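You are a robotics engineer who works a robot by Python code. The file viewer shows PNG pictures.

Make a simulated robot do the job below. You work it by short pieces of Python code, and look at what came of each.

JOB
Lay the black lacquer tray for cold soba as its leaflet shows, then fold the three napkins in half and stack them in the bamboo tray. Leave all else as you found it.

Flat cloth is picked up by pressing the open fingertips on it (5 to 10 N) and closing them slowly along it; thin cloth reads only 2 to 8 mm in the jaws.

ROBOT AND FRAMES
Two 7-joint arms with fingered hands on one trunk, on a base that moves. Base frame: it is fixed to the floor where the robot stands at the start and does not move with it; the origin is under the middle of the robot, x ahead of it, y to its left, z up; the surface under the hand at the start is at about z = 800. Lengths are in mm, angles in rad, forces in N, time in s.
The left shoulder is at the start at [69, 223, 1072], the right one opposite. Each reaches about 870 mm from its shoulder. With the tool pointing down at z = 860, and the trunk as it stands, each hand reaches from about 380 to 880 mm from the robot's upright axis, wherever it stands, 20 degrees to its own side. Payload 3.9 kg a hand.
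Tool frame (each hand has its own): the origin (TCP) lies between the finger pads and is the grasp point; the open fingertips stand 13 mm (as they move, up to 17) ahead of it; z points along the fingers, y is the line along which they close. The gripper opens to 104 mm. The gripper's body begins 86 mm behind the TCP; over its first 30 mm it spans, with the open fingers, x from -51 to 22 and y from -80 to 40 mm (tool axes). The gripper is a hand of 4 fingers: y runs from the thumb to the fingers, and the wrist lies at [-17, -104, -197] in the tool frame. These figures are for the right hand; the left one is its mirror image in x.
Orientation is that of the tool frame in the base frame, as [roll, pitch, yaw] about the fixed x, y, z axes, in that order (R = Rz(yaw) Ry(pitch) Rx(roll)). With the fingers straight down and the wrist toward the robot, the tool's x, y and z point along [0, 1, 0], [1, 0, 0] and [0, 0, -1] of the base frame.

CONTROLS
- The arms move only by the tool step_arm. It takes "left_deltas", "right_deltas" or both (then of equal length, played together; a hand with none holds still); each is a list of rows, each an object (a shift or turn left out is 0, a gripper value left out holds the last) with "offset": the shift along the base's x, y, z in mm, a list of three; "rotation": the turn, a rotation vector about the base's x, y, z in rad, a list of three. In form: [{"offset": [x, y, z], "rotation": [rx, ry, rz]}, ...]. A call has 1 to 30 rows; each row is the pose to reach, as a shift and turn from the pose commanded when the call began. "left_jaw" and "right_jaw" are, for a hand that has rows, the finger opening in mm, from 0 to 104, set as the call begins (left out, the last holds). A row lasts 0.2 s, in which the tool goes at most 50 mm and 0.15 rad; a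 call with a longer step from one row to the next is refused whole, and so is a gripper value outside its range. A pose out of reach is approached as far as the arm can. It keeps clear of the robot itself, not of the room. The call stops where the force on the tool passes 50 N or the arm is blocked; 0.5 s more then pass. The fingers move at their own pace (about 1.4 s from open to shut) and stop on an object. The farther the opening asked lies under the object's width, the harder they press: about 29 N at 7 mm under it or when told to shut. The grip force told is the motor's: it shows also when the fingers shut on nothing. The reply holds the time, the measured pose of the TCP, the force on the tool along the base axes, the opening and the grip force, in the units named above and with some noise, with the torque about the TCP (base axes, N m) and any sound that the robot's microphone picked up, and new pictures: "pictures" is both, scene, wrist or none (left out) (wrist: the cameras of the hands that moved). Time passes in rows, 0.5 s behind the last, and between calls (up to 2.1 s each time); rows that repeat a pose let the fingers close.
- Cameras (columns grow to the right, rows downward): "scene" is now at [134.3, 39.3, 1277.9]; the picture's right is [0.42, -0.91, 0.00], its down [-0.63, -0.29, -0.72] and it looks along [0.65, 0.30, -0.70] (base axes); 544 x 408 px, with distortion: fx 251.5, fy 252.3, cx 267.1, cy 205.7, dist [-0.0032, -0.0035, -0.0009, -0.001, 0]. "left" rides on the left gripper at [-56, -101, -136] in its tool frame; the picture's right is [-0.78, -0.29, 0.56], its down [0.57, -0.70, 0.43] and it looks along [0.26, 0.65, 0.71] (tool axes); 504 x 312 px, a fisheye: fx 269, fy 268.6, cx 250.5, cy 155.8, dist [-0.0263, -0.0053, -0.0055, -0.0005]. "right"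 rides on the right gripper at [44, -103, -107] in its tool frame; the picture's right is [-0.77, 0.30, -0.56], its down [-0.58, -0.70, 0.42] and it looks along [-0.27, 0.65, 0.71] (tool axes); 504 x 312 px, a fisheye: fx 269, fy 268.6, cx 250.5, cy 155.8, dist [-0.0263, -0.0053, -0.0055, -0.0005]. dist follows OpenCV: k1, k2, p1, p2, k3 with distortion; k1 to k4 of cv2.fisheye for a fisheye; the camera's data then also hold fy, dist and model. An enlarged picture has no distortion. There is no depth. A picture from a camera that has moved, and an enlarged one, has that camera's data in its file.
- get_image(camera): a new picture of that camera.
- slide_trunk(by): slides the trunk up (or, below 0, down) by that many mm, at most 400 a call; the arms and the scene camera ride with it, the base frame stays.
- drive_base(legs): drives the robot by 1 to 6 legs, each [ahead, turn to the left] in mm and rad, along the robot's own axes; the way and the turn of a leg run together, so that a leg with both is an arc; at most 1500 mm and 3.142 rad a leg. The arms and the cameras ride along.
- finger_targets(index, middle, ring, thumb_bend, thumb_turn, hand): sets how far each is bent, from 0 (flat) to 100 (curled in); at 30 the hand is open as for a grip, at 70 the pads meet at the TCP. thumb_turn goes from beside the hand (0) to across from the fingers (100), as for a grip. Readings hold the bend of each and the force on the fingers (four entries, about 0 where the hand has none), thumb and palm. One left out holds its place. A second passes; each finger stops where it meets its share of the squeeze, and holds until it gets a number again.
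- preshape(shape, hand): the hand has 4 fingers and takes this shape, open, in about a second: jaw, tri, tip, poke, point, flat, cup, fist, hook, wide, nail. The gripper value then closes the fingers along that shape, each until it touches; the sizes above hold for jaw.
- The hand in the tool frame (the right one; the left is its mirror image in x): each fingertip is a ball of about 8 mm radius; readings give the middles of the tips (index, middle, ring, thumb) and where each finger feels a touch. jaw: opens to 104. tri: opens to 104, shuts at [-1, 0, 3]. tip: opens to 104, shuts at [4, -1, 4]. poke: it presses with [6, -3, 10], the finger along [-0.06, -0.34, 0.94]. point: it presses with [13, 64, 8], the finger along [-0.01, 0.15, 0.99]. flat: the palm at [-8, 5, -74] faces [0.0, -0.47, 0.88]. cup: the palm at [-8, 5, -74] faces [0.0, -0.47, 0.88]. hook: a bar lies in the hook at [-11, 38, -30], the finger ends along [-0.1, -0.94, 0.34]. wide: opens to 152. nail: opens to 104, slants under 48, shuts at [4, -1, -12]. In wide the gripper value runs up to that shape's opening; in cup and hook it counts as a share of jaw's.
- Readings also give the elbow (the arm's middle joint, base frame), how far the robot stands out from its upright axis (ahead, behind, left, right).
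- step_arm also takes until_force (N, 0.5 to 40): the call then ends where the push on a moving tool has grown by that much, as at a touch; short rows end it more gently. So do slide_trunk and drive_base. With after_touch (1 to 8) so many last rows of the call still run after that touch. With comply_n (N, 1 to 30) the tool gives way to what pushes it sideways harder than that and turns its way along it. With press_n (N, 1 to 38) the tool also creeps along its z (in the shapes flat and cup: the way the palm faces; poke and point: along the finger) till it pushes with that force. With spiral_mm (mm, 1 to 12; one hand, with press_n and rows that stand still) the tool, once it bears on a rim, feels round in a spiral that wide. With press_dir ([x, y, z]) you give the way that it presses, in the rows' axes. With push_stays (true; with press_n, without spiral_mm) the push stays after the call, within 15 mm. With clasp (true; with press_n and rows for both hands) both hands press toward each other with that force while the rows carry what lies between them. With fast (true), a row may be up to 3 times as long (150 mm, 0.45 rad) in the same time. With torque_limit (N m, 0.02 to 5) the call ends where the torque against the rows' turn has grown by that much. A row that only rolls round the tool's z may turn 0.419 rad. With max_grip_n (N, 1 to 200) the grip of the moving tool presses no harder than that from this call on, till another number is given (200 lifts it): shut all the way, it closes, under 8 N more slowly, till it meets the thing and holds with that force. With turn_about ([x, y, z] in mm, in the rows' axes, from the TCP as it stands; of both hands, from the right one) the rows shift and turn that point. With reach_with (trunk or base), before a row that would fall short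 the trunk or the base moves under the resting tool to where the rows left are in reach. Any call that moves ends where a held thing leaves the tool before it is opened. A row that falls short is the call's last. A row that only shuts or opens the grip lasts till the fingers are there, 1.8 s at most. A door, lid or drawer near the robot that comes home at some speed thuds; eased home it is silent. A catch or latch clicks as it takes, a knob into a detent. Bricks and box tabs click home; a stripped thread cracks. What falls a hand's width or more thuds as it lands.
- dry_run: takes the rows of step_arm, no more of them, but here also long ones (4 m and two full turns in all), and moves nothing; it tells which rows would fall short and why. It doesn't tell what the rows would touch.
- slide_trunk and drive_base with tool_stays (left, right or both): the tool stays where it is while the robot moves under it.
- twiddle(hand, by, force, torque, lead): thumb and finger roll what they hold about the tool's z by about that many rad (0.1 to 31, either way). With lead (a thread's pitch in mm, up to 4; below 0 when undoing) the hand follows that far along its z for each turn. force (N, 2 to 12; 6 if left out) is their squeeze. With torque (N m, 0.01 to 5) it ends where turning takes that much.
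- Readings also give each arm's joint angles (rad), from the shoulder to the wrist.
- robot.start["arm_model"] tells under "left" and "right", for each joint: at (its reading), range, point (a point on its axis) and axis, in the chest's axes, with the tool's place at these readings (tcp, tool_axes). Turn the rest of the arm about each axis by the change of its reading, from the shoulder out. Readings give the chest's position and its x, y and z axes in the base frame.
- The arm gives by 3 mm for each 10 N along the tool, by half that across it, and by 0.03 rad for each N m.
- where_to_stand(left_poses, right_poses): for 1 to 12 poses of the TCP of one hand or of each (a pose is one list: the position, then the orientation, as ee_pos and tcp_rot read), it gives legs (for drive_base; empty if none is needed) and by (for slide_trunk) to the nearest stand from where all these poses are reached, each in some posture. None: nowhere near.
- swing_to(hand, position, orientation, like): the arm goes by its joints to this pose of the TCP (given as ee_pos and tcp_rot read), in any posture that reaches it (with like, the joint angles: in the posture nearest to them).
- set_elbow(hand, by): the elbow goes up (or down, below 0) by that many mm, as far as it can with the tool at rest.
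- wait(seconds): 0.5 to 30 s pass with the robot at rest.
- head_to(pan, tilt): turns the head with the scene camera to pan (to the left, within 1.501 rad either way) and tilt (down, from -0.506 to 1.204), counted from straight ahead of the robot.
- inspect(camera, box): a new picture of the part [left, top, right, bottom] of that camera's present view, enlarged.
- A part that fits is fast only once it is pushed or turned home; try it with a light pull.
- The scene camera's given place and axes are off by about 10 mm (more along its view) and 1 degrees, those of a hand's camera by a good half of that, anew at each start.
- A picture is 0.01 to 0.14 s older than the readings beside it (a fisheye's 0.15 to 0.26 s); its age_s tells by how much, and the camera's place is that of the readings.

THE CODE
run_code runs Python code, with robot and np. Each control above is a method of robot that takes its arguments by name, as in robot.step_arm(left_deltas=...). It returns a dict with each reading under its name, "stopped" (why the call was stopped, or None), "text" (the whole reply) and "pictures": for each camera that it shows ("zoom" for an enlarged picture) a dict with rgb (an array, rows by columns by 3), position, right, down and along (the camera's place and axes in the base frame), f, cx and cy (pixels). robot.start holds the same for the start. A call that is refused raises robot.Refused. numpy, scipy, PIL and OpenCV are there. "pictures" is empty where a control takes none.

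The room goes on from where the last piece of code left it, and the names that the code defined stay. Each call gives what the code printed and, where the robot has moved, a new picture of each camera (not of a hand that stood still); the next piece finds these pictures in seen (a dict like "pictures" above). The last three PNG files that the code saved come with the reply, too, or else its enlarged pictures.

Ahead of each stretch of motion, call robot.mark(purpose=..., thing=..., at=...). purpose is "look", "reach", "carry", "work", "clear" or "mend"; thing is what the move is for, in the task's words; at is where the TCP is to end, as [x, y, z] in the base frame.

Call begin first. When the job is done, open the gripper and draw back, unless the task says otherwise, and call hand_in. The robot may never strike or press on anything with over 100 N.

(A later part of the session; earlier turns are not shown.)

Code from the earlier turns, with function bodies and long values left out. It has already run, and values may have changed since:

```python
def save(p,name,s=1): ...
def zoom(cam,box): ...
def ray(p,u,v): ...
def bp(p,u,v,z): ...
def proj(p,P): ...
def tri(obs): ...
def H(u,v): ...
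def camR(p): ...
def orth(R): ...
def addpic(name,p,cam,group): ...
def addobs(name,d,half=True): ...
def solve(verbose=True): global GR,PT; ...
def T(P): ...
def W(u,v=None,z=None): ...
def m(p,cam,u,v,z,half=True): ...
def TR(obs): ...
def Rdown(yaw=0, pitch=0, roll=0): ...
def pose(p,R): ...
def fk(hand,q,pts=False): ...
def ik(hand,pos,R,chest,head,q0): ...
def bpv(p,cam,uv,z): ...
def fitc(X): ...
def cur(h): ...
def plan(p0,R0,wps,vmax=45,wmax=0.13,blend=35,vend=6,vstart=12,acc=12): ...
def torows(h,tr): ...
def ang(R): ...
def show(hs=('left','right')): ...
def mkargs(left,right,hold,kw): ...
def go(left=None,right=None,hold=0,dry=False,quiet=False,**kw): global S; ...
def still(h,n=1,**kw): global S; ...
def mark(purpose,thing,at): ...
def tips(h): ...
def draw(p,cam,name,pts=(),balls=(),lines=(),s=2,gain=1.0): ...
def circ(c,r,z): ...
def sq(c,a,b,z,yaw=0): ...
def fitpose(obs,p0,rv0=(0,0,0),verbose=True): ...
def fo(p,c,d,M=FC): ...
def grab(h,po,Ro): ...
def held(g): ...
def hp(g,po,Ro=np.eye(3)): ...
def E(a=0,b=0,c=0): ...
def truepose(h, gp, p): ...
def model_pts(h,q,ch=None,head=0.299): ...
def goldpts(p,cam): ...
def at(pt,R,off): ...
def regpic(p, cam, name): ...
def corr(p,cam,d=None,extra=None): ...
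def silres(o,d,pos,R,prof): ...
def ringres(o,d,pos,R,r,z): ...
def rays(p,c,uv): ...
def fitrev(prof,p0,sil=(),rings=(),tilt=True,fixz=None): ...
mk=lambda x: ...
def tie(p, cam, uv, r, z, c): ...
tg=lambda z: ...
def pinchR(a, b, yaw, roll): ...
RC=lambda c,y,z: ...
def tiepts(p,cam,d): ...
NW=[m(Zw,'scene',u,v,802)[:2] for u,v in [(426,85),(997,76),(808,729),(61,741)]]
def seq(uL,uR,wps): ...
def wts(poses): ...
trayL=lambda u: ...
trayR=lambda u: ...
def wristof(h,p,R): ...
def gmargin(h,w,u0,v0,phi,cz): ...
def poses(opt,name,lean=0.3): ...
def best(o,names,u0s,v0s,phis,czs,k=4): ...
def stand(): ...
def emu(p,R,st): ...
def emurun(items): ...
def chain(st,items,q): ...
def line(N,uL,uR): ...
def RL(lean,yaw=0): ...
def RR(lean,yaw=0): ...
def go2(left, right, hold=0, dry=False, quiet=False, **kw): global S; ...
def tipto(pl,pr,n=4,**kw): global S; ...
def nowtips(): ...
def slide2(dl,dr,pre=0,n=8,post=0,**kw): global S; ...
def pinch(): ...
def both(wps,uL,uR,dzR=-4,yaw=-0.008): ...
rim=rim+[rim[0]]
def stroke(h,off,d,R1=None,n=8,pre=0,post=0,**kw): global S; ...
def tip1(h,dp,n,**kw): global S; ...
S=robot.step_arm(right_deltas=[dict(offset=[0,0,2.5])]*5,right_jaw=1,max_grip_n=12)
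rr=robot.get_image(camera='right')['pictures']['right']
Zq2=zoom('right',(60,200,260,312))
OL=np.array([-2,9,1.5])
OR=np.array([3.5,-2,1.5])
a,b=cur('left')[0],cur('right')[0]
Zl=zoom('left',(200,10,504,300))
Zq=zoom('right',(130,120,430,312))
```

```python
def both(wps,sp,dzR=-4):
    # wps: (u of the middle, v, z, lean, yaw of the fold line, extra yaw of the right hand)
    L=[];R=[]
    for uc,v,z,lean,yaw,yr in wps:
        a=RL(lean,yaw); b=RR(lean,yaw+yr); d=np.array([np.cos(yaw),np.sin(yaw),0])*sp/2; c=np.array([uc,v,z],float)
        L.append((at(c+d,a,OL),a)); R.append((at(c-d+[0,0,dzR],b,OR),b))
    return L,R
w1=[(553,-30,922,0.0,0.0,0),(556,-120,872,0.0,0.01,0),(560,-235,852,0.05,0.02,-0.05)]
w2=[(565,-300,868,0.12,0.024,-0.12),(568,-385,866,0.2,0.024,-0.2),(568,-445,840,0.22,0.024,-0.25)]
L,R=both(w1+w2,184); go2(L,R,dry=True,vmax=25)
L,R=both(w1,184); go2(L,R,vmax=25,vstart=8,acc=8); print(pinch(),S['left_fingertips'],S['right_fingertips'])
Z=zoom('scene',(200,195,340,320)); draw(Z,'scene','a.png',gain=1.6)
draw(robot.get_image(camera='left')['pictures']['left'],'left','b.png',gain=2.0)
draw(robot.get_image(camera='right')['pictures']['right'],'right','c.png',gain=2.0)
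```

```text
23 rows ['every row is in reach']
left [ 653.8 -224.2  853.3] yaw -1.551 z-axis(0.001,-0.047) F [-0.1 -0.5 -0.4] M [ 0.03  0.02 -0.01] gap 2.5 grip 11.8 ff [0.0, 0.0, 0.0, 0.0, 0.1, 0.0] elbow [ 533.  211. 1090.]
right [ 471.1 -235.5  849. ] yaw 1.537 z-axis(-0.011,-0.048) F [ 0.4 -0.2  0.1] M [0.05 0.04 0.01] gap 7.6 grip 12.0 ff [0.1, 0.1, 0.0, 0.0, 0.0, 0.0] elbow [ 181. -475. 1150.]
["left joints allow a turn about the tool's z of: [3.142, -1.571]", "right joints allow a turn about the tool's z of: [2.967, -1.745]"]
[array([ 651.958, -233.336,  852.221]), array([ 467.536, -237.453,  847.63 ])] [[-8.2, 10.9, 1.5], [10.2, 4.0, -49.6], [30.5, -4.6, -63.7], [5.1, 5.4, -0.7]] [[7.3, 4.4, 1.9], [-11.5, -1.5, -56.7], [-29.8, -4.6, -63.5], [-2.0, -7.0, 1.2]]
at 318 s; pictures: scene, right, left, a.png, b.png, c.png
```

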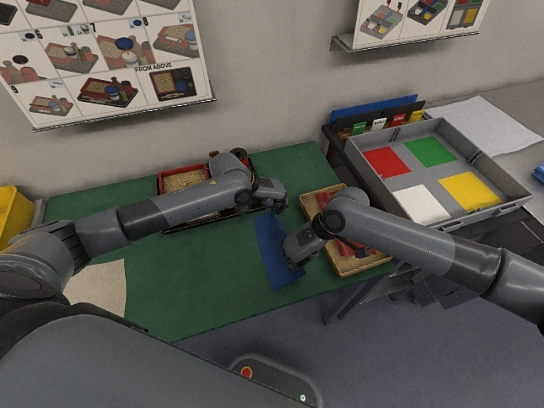

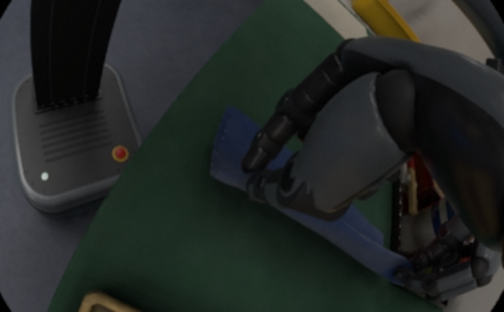

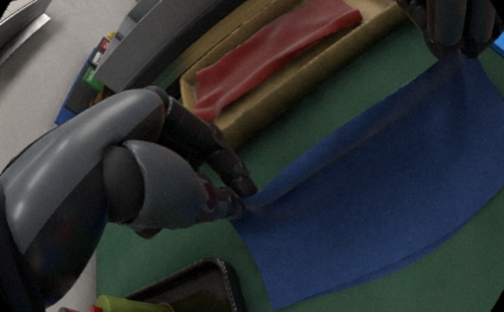

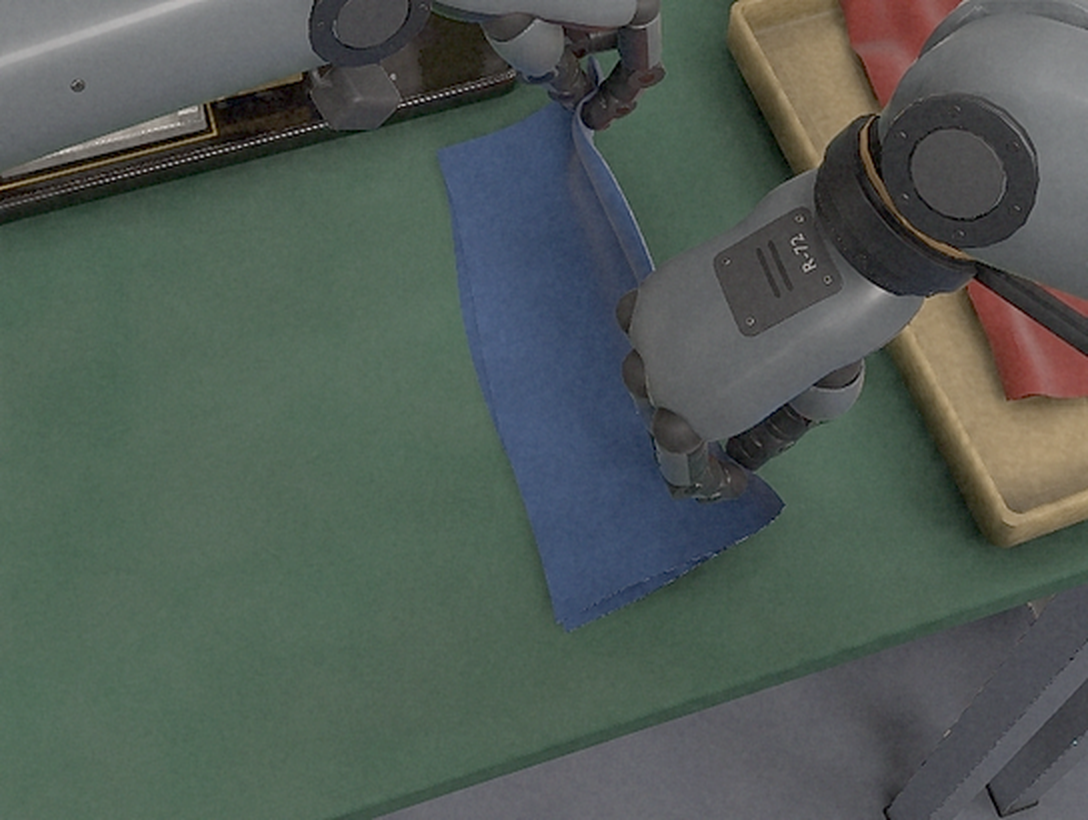

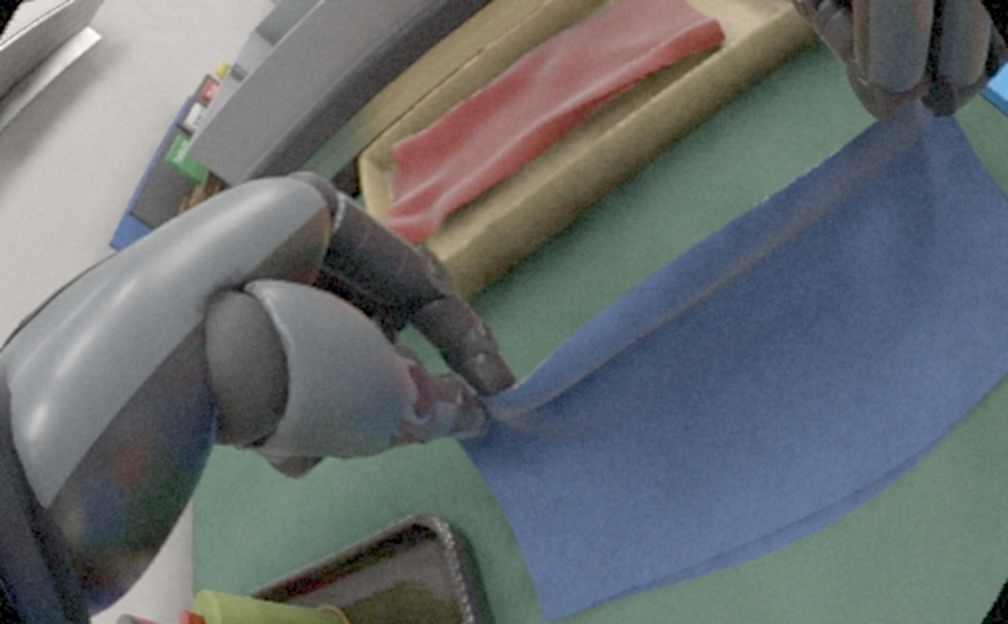

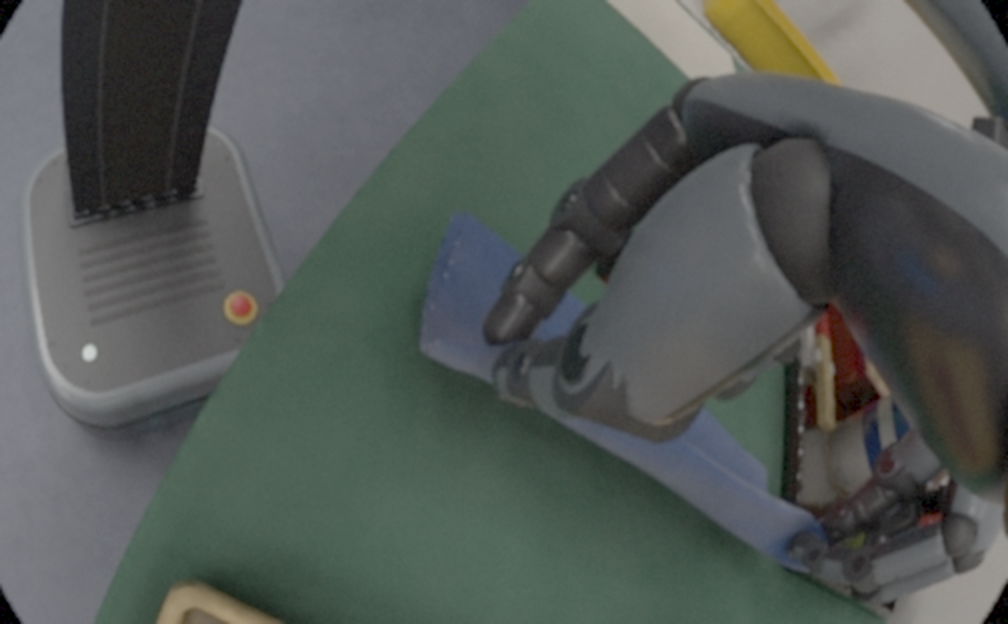

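```python
w2=[(565,-300,870,0.14,0.024,-0.1),(572,-418,876,0.25,0.024,-0.2),(572,-450,842,0.28,0.024,-0.22)]
L,R=both(w2,184); go2(L,R,dry=True,vmax=20)
mark('carry','blue napkin',L[-1][0])
go2(L,R,vmax=20,vstart=8,acc=6,vend=4,blend=20); print(pinch(),S['left_fingertips'],S['right_fingertips'])
Z=zoom('scene',(290,165,410,285)); draw(Z,'scene','a.png',gain=1.6,lines=[rim])
draw(robot.get_image(camera='left')['pictures']['left'],'left','b.png',gain=2.0)
draw(robot.get_image(camera='right')['pictures']['right'],'right','c.png',gain=2.0)
```

```text
13 rows ['every row is in reach']
left [ 666.  -439.5  841.1] yaw -1.550 z-axis(0.006,-0.279) F [ 0.3 -0.3 -0.4] M [-0.    0.02 -0.03] gap 3.7 grip 11.7 ff [0.0, 0.1, 0.1, 0.1, 0.0, 0.0] elbow [ 528.   24. 1081.]
right [ 484.5 -450.2  838.9] yaw 1.378 z-axis(-0.044,-0.269) F [ 0.4 -0.2  0.2] M [0.03 0.06 0.01] gap 7.6 grip 11.5 ff [0.0, 0.1, 0.0, 0.0, 0.0, 0.0] elbow [ 160. -498. 1180.]
["left joints allow a turn about the tool's z of: [0.524, -1.047]", "right joints allow a turn about the tool's z of: [3.491, -1.396]"]
[array([ 664.198, -448.619,  842.169]), array([ 480.603, -451.817,  837.973])] [[-8.3, 12.6, 1.6], [11.2, 3.3, -50.1], [30.5, -4.6, -63.7], [3.8, 4.8, 0.3]] [[7.3, 4.4, 1.9], [-11.5, -1.5, -56.7], [-29.8, -4.6, -63.5], [-2.0, -7.0, 1.2]]
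at 325 s; pictures: scene, right, left, a.png, b.png, c.png
```

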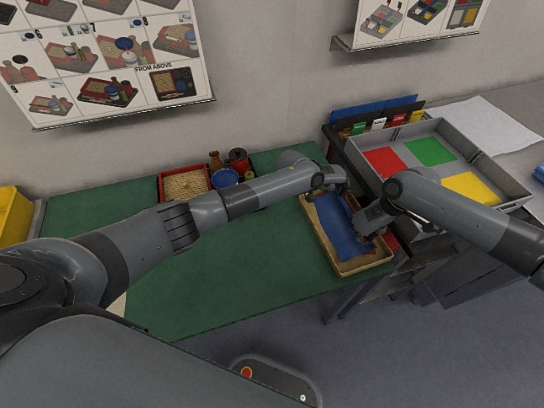

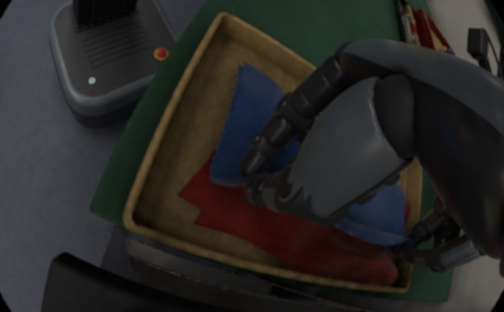

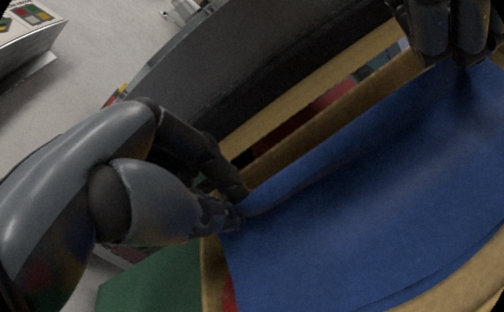

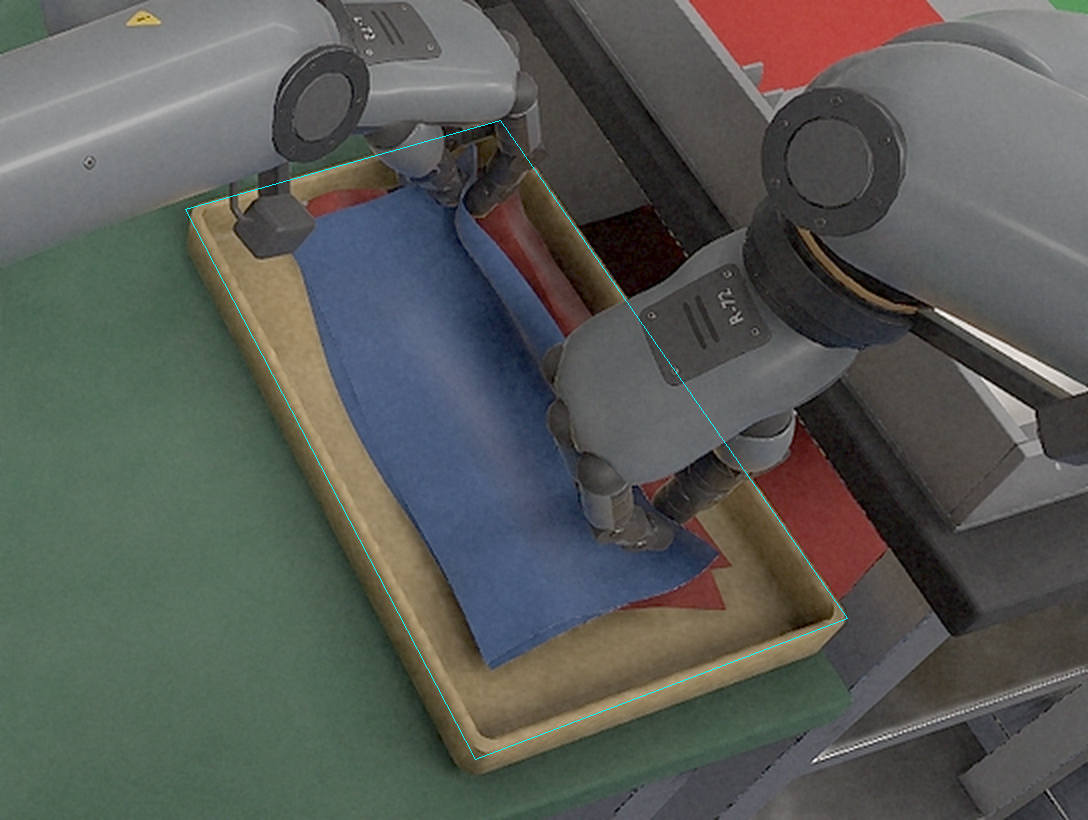

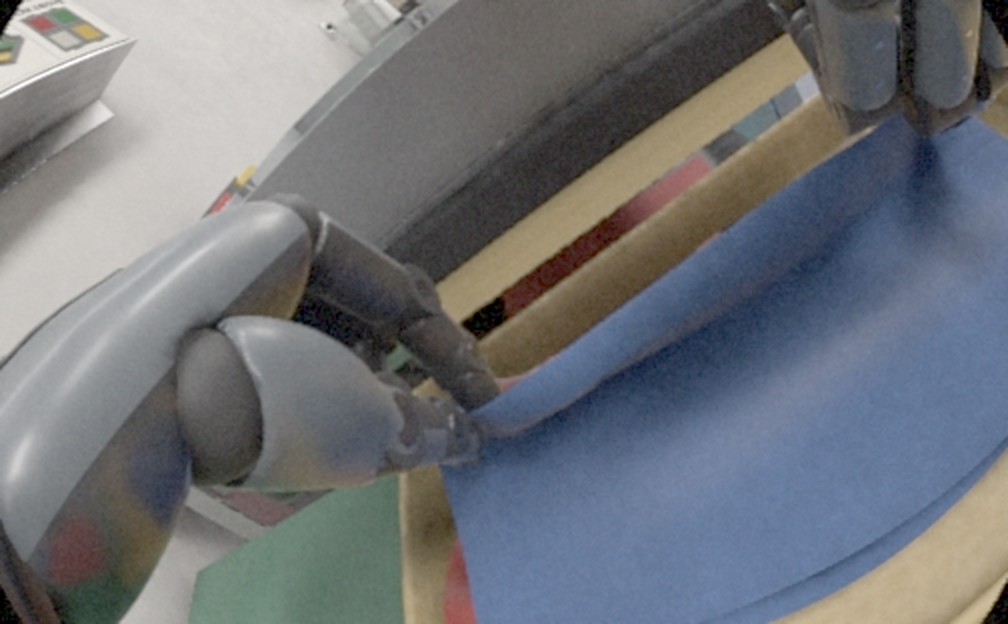

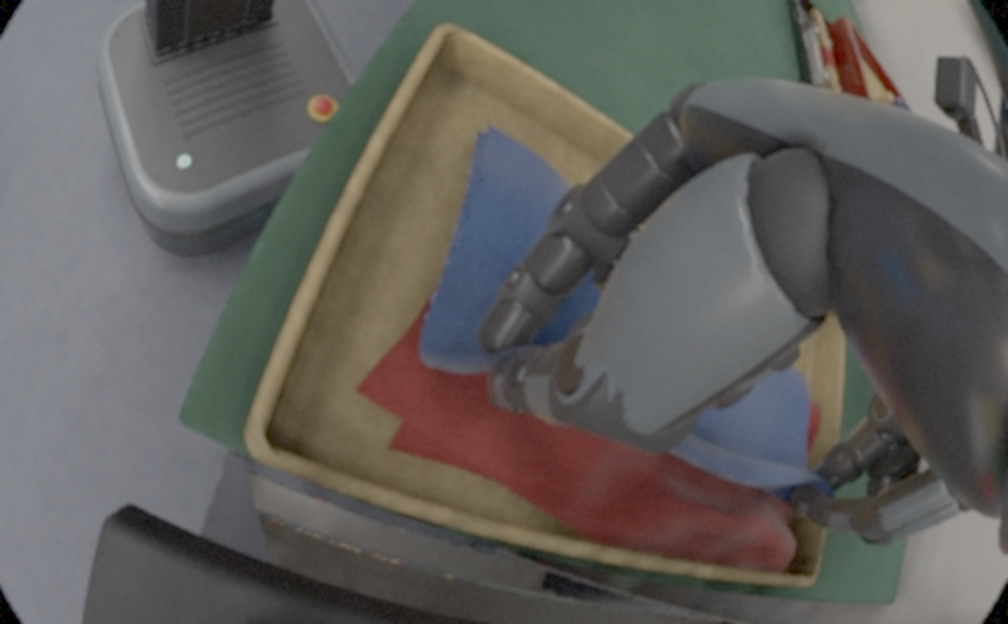

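```python
a,b=cur('left')[0],cur('right')[0]
mark('clear','blue napkin',a+[0,30,90])
slide2((0,-5,-2),(0,-5,-2),n=2,post=3,left_jaw=18,right_jaw=18)
print(S['left_fingertips'],S['right_fingertips'])
Z=zoom('scene',(290,165,410,285)); draw(Z,'scene','a.png',gain=1.6,lines=[rim])
draw(robot.get_image(camera='left')['pictures']['left'],'left','b.png',gain=2.0)
draw(robot.get_image(camera='right')['pictures']['right'],'right','c.png',gain=2.0)
```

```text
left [ 666.1 -443.8  838.5] yaw -1.550 z-axis(0.006,-0.279) F [ 0.2 -0.7 -0.2] M [ 0.03  0.01 -0.04] gap 16.8 grip 0.0 ff [0.0, 0.1, 0.1, 0.0, 0.1, 0.0] elbow [ 527.   18. 1083.]
right [ 484.3 -455.6  837. ] yaw 1.378 z-axis(-0.044,-0.269) F [ 0.2 -0.2  0. ] M [0.04 0.03 0.01] gap 19.3 grip 0.0 ff [0.0, 0.0, 0.0, 0.1, 0.0, 0.0] elbow [ 160. -498. 1180.]
["left joints allow a turn about the tool's z of: [0.524, -1.047]", "right joints allow a turn about the tool's z of: [3.491, -1.396]"]
[[-8.8, 16.4, 3.6], [10.9, -3.3, -46.5], [30.1, -7.5, -54.0], [0.2, -18.7, 2.7]] [[8.3, 15.4, 3.6], [-10.2, -3.6, -45.9], [-29.6, -7.3, -53.8], [0.1, -18.4, 2.5]]
at 326 s; pictures: scene, right, left, a.png, b.png, c.png
```

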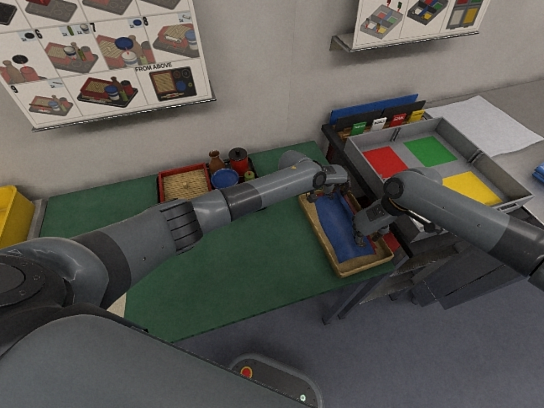

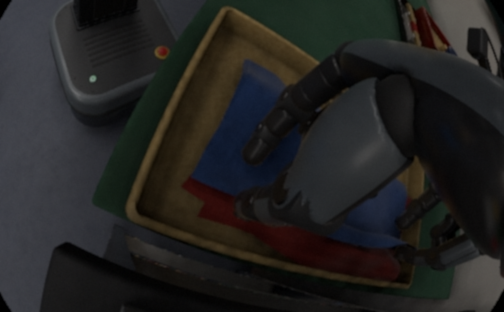

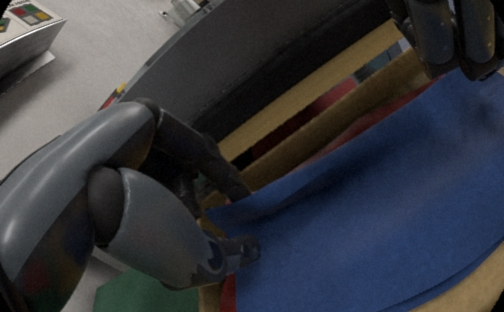

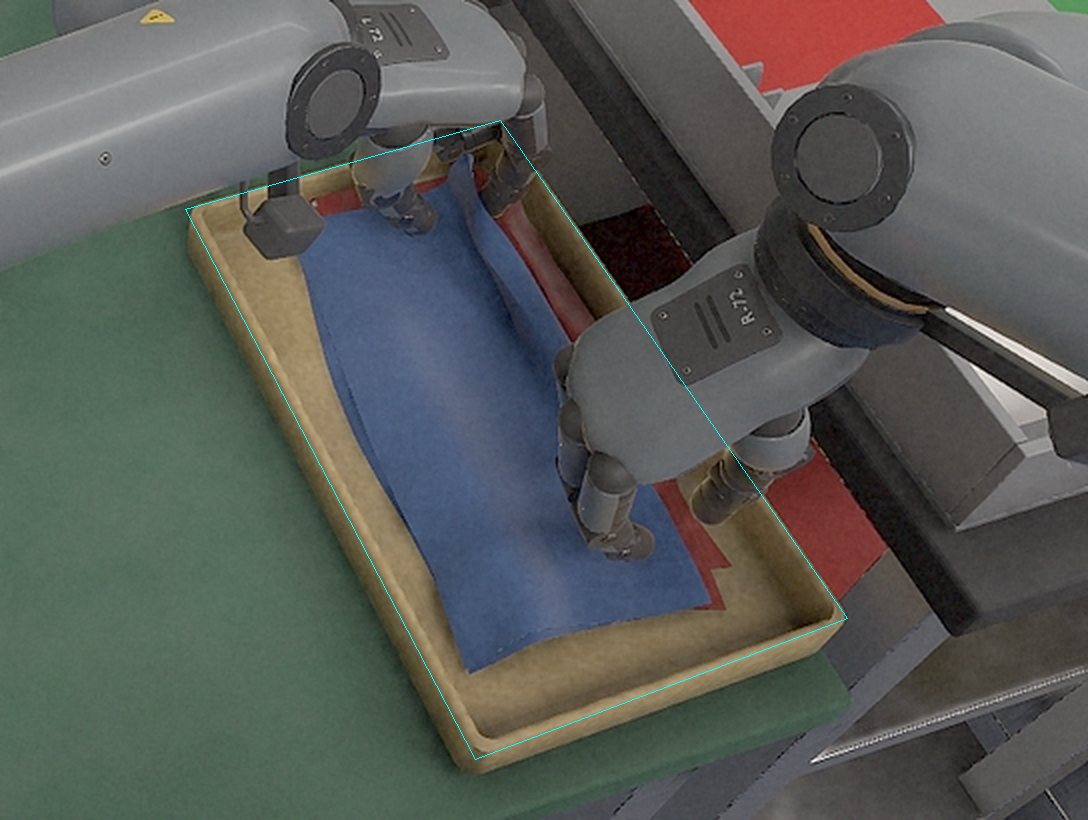

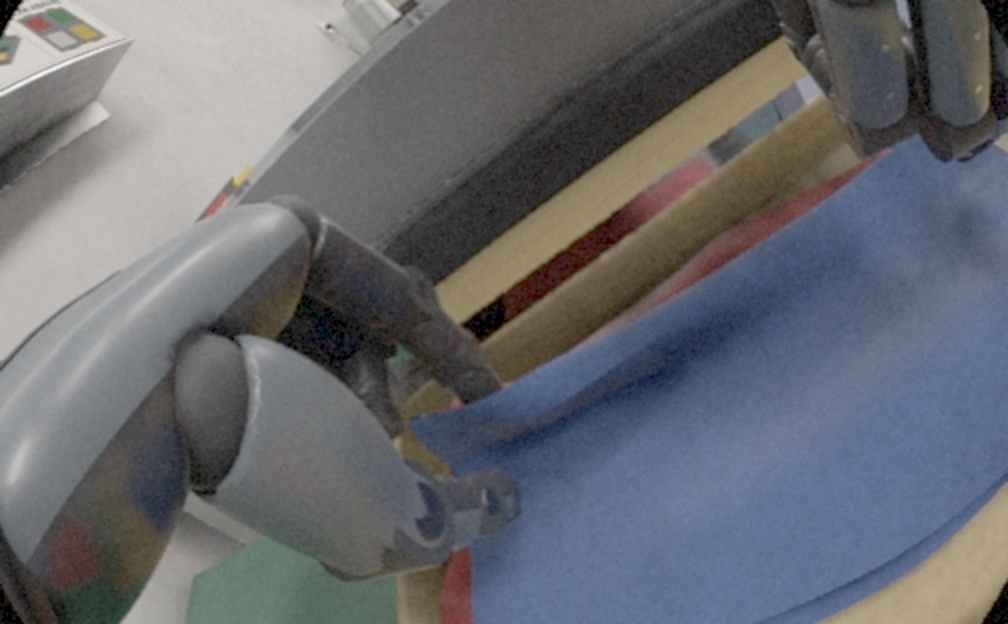

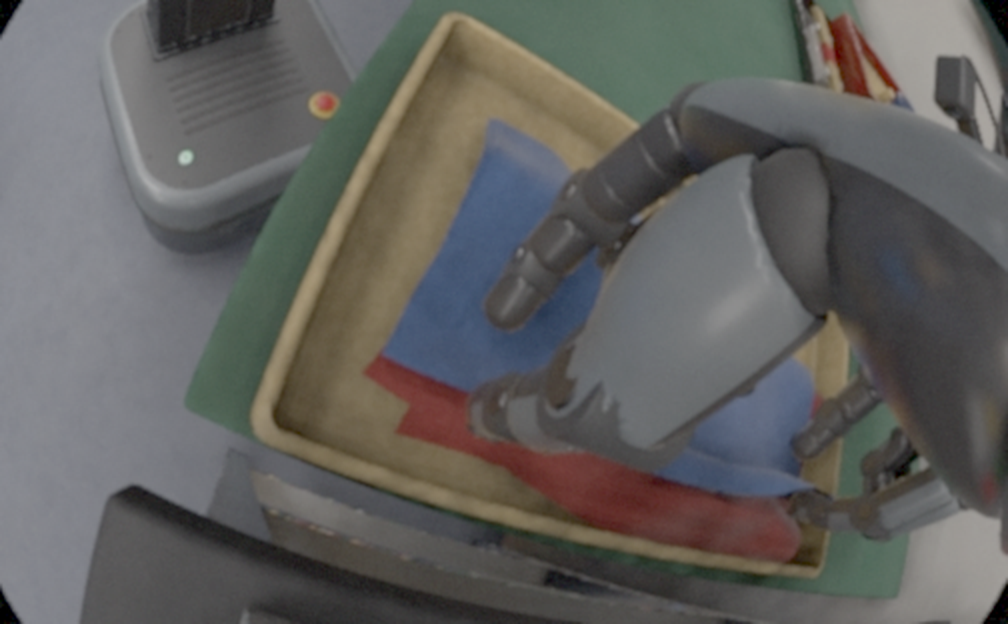

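```python
a,b=cur('left')[0],cur('right')[0]
Lw=[(a+[0,-6,18],None),(a+[0,-2,62],None),((668,-130,965),Rdown(-np.pi/2-0.45,0.05))]
Rw=[(b+[0,-1,18],None),(b+[0,6,62],None),((520,-25,960),Rdown(np.pi/2-0.45,0))]
go2(Lw,Rw,dry=True,blend=20)
pL,pR,yw=line(NW,24,26); print(pL,pR,yw)
for phi in (0.0,0.1,0.2):
    st=(133,-15,phi,1273)
    Ls=[emu(p,R,st) for p,R in [((641,344,900),RL(0)),((641,344,815),RL(0)),((643,344,937),RL(0)),((645,110,900),RL(0))]]
    Rs=[emu(p,R,st) for p,R in [((454,343,900),RR(0)),((454,343,811),RR(0)),((454,343,933),RR(0)),((458,110,900),RR(0))]]
    r=robot.dry_run(left_deltas=torows('left',[Lw[-1]]+Ls),right_deltas=torows('right',[Rw[-1]]+Rs)); print(phi,[l for l in r['text'].split('\n') if 'fingertips' not in l])
```

```text
14 rows ['every row is in reach']
[635.6   343.789] [449.2   343.316] 0.0025380656160916048
0.0 ["right hand would fall short: row 3 (row 3: the arm would meet the robot's body; short by 27.0 mm and 0.0 rad; another posture of the arm reaches the last pose; with reach_with the robot looks for a place from which the rows are in reach)"]
0.1 ['every row is in reach']
0.2 ['every row is in reach']
at 326 s; pictures: scene
```

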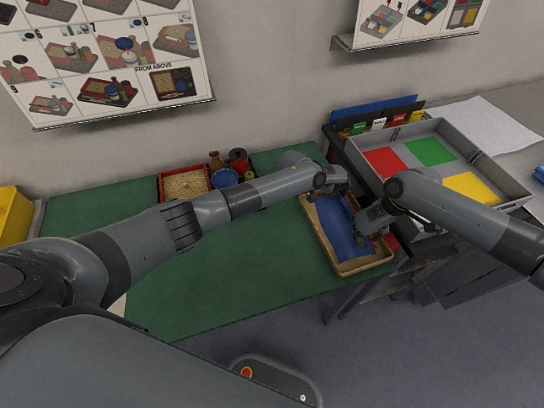

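```python
go2(Lw,Rw,blend=20,vstart=6)
Z=zoom('scene',(290,170,405,285)); draw(Z,'scene','a.png',gain=1.6,lines=[rim])
```

```text
left [ 667.9 -129.7  965.7] yaw -2.017 z-axis(-0.017,-0.048) F [ 0.2 -0.9 -0.5] M [ 0.08  0.03 -0.06] gap 16.8 grip 0.0 ff [0.0, 0.1, 0.0, 0.0, 0.0, 0.1] elbow [ 554.  270. 1174.]
right [519.8 -24.7 959.9] yaw 1.121 z-axis(-0.006,-0.007) F [-0.1 -0.2  0. ] M [ 0.04 -0.01  0.  ] gap 18.9 grip 0.0 ff [0.0, 0.0, 0.1, 0.0, 0.1, 0.0] elbow [ 273. -402. 1152.]
["left joints allow a turn about the tool's z of: [2.618, -1.222]", "right joints allow a turn about the tool's z of: [1.745, -1.222]"]
at 330 s; pictures: scene, right, left, a.png
```

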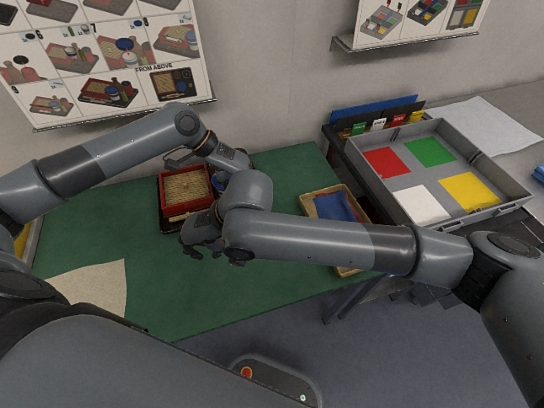

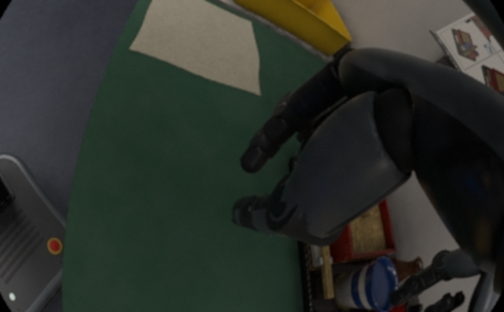

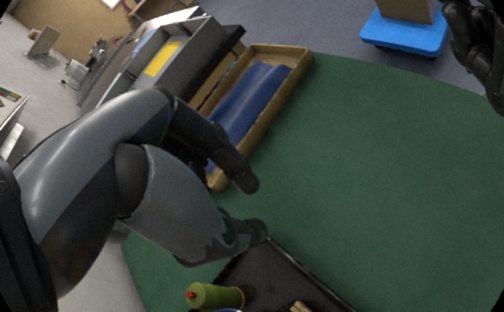

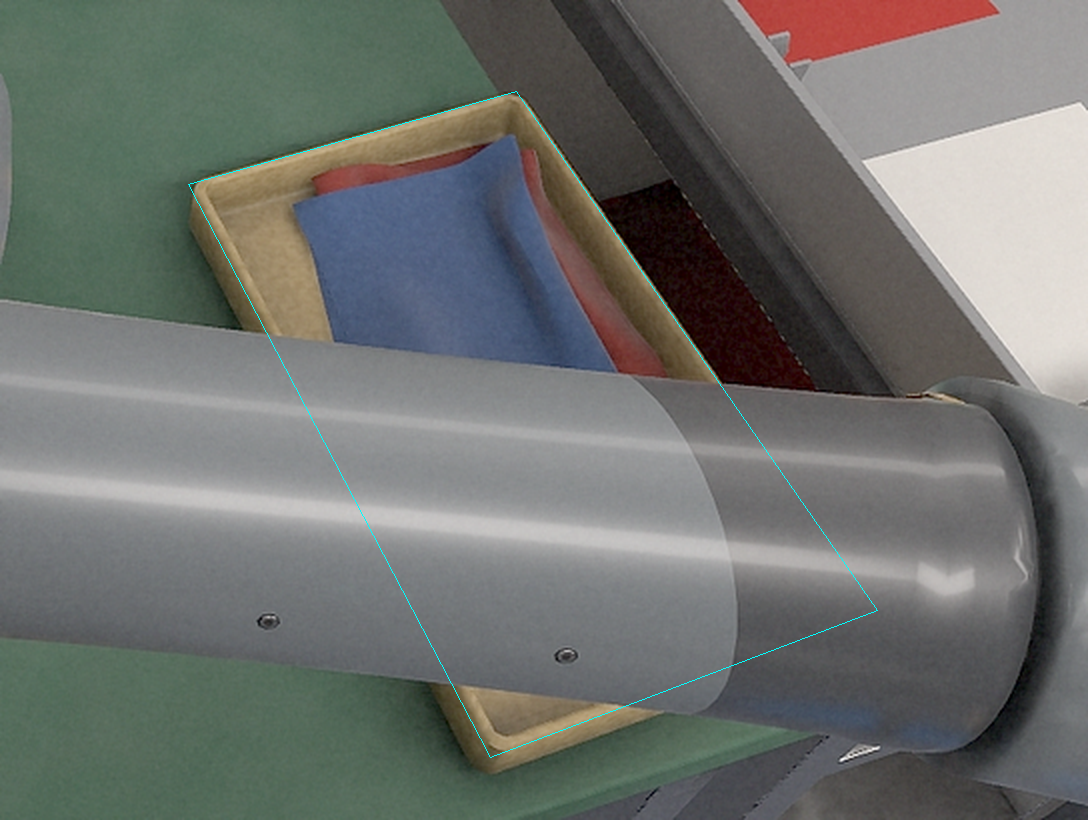

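```python
mark('reach','white napkin',(641,344,815))
S=robot.drive_base(legs=[[0,0.816]]); show(); print(stand())
P2=S['pictures']['scene']; lw=[[tuple(p)+(802,) for p in NW+[NW[0]]]]
draw(P2,'scene','a.png',lines=lw,gain=1.3)
draw(robot.get_image(camera='left')['pictures']['left'],'left','b.png',gain=1.6,pts=lw[0])
draw(robot.get_image(camera='right')['pictures']['right'],'right','c.png',gain=1.6,pts=lw[0])
```

```text
left [578.2 305.6 964.8] yaw -1.179 z-axis(0.024,-0.043) F [ 0.7 -0.4 -0.5] M [ 0.01  0.07 -0.06] gap 16.8 grip 0.0 ff [0.0, 0.0, 0.0, 0.0, 0.0, 0.1] elbow [ 204.  490. 1173.]
right [400.6 266.4 960.4] yaw 1.956 z-axis(-0.000,-0.007) F [ 0.2 -0.2  0. ] M [0.03 0.02 0.  ] gap 18.9 grip 0.0 ff [0.0, 0.0, 0.0, 0.0, 0.1, 0.0] elbow [ 515. -170. 1152.]
(np.float64(132.17524225116574), np.float64(-11.410755270605554), 0.193, 1274.3)
at 332 s; pictures: scene, right, left, a.png, b.png, c.png
```

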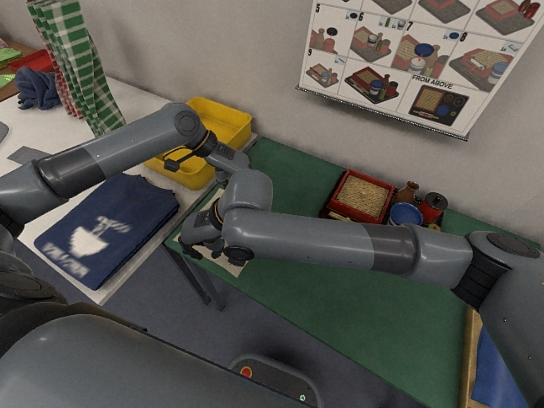

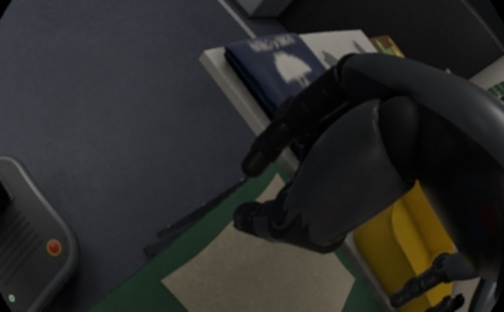

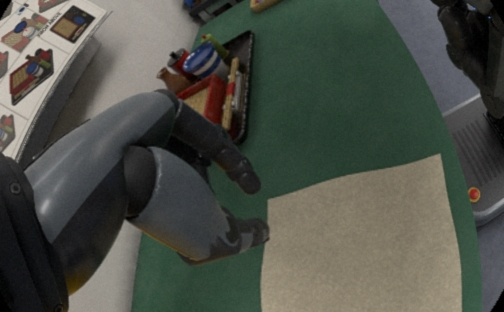

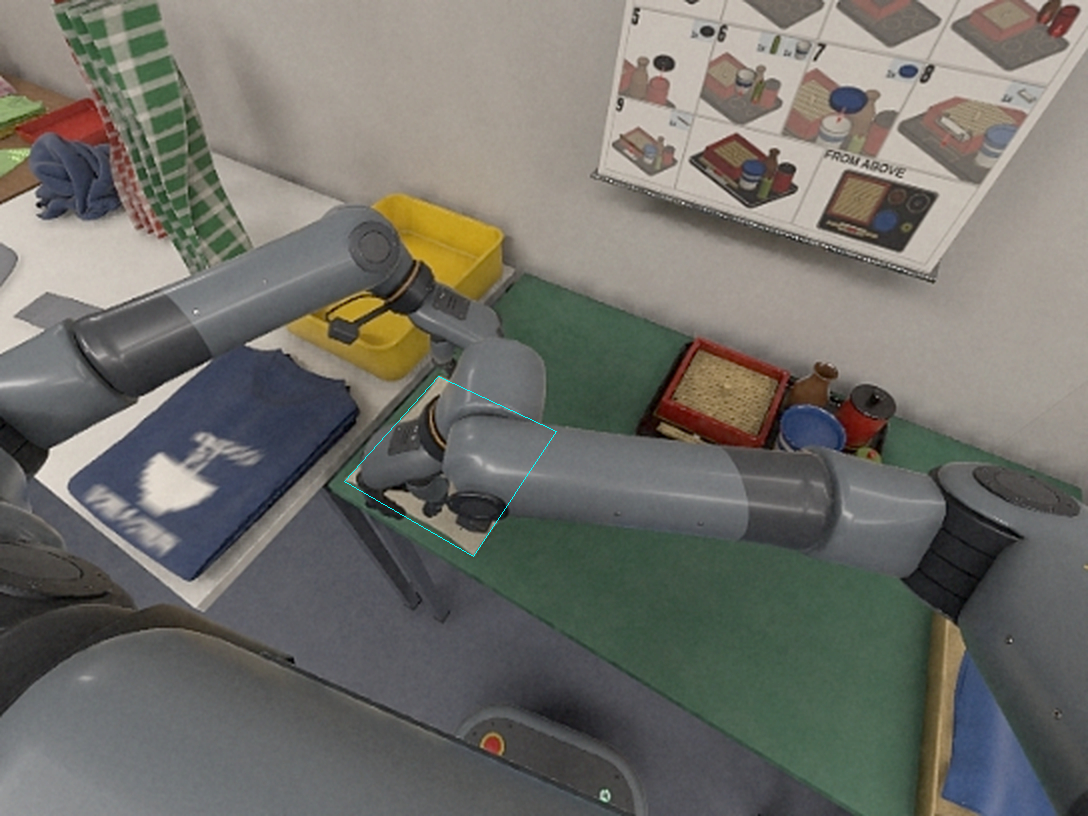

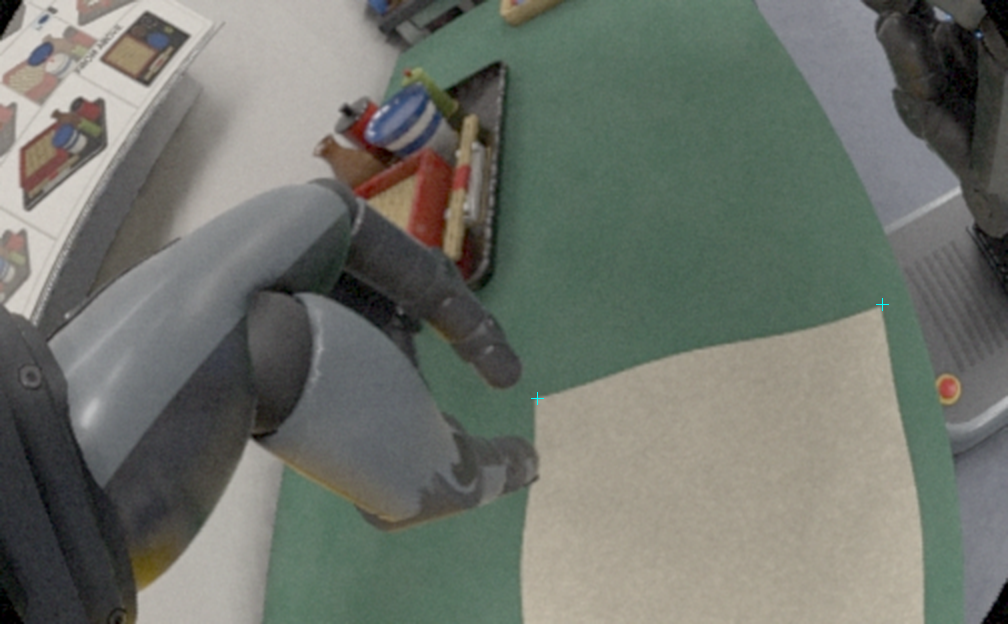

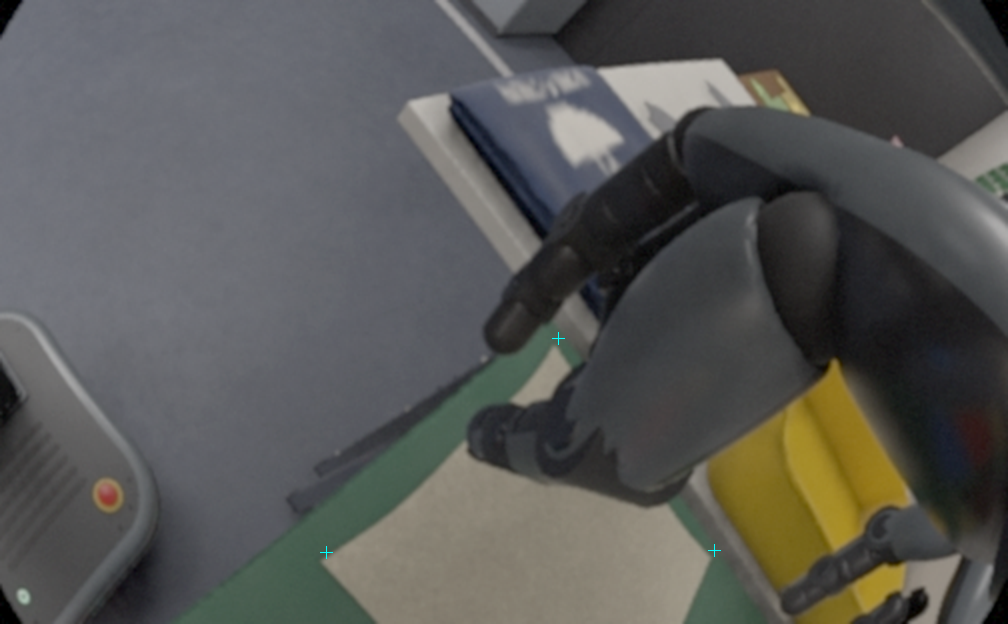

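```python
rr=seen['right']; rl=seen['left']
print('R cam',m(rr,'right',322,560,802),m(rr,'right',556,347,802),m(rr,'right',712,556,802),' L cam',m(rl,'left',538,399,802),m(rl,'left',880,307,802))
GL=Rdown(-np.pi/2+yw,0.002); GR=Rdown(np.pi/2+yw,0.002)
tL=at((635,344.5,821),GL,(-5,-0.8,0)); tR=at((451,340.5,818),GR,(5,-0.8,0)); print(tL,tR)
Lw=[(tL+[-4,-3,35],GL),(tL,GL)]; Rw=[(tR+[-4,-6,35],GR),(tR,GR)]
go2(Lw,Rw,dry=True,blend=20)
go2(Lw,Rw,blend=20,left_jaw=50,right_jaw=50,max_grip_n=200)
tipto(0,0,n=5,press_n=6)
print(tips('left')[[0,3]],tips('right')[[0,3]])
draw(robot.get_image(camera='left')['pictures']['left'],'left','b.png',gain=1.4,pts=lw[0])
draw(robot.get_image(camera='right')['pictures']['right'],'right','c.png',gain=1.4,pts=lw[0])
```

```text
R cam [425.8 221.6 802. ] [425.7 452.7 802. ] [658.  453.8 802. ]  L cam [660.5 227.9 802. ] [426.1 227.4 802. ]
[640.002 343.713 821.002] [455.998 341.313 818.002]
7 rows ['every row is in reach']
left [639.  343.9 820.8] yaw -1.572 z-axis(-0.005,-0.006) F [ 0.9 -0.2 -0.5] M [ 0.01  0.1  -0.06] gap 48.8 grip 0.0 ff [0.0, 0.0, 0.0, 0.0, 0.0, 0.1] elbow [ 322.  414. 1122.]
right [456.2 341.2 817.5] yaw 1.576 z-axis(0.004,-0.002) F [0.2 0.  0.1] M [-0.02  0.04  0.01] gap 49.2 grip 0.1 ff [0.1, 0.1, 0.0, 0.0, 0.1, 0.0] elbow [ 456. -103. 1099.]
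["left joints allow a turn about the tool's z of: [1.745, -1.396]", "right joints allow a turn about the tool's z of: [0.698, -0.698]"]
left [639.7 343.4 815.6] yaw -1.571 z-axis(-0.004,-0.004) F [ 0.8 -0.1  4.5] M [ 0.    0.21 -0.12] gap 49.0 grip 0.1 ff [0.0, 0.0, 0.1, 0.1, 0.0, 0.1] elbow [ 325.  411. 1120.]
right [455.  341.7 810.2] yaw 1.574 z-axis(0.003,0.004) F [ 0.2 -1.   8.8] M [-0.04  0.07  0.  ] gap 49.2 grip 0.0 ff [0.0, 0.0, 0.0, 0.0, 0.0, 0.0] elbow [ 452. -101. 1097.]
["left joints allow a turn about the tool's z of: [0.873, -1.396]", "right joints allow a turn about the tool's z of: [0.524, -0.698]"]
[[629.5 310.8 811.6]
 [638.9 377.2 813.1]] [[444.9 373.8 806.4]
 [455.3 308.1 807.8]]
at 336 s; pictures: scene, right, left, b.png, c.png
```

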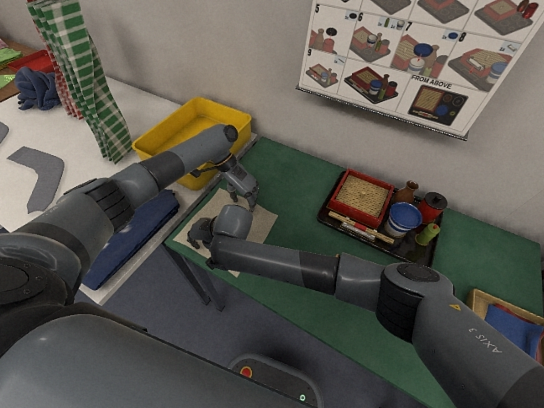

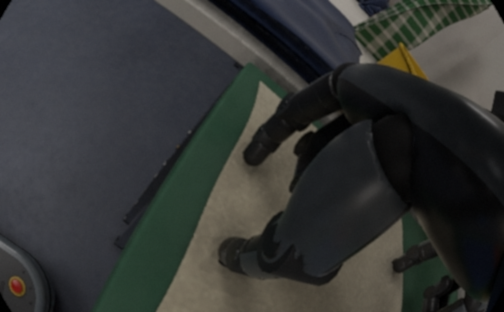

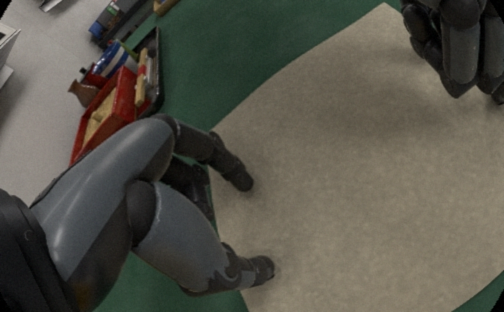

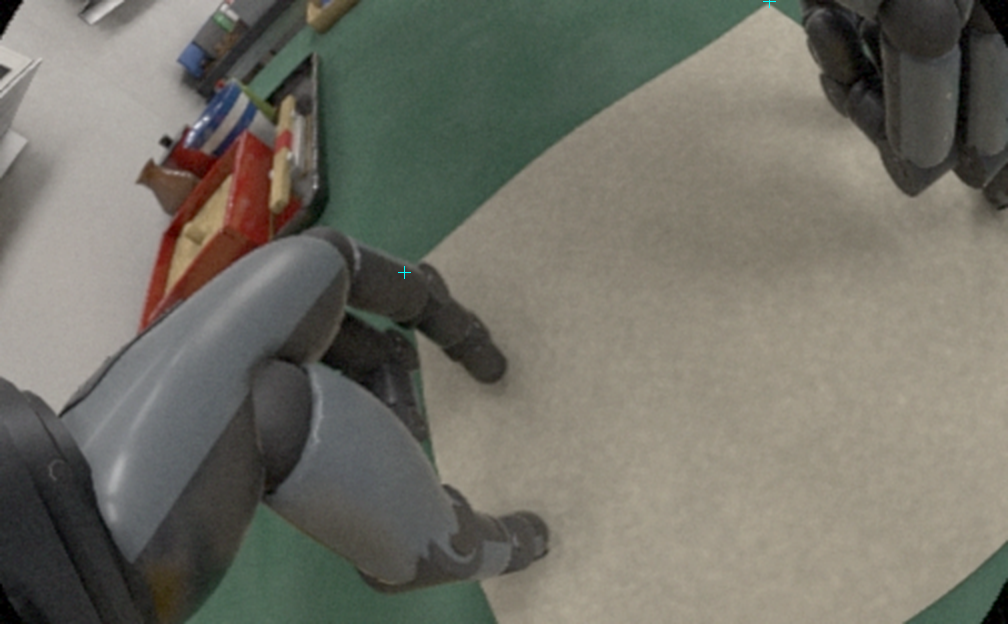

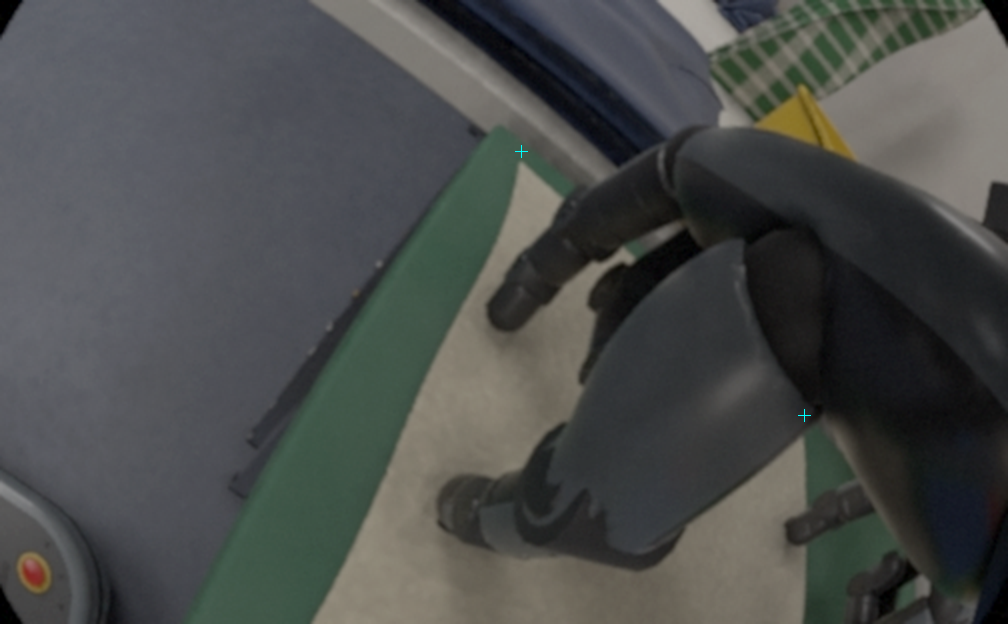

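```python
mark('work','white napkin',cur('left')[0])
tip1('left',-0.004,9,press_n=5.5,left_jaw=14); nowtips()
Zl=zoom('left',(150,0,504,312)); draw(Zl,'left','b.png',gain=1.3,pts=lw[0])
Z=zoom('scene',(160,175,295,290)); draw(Z,'scene','a.png',gain=1.3,lines=lw)
draw(robot.get_image(camera='right')['pictures']['right'],'right','c.png',gain=1.4,pts=lw[0])
```

```text
left [640.1 343.5 814.6] yaw -1.571 z-axis(0.003,0.009) F [1.6 0.9 6.9] M [ 0.09  0.13 -0.1 ] gap 6.4 grip 1.7 ff [0.0, 0.1, 0.0, 0.0, 4.8, 0.0] elbow [ 323.  411. 1119.]
["left joints allow a turn about the tool's z of: [0.873, -1.396]"]
[[633.0, 337.8, 811.5], [641.4, 350.8, 812.8]] [[-7.1, 5.7, 3.0], [10.5, -3.0, -56.1], [30.2, -5.0, -62.5], [1.3, -7.3, 1.9]]
left  [[632.0, 338.0, 807.0], [651.0, 347.0, 866.0], [669.0, 349.0, 873.0], [642.0, 352.0, 808.0]]
right [[445.0, 374.0, 803.0], [467.0, 338.0, 852.0], [486.0, 334.0, 861.0], [456.0, 308.0, 804.0]]
at 338 s; pictures: scene, left, b.png, a.png, c.png
```

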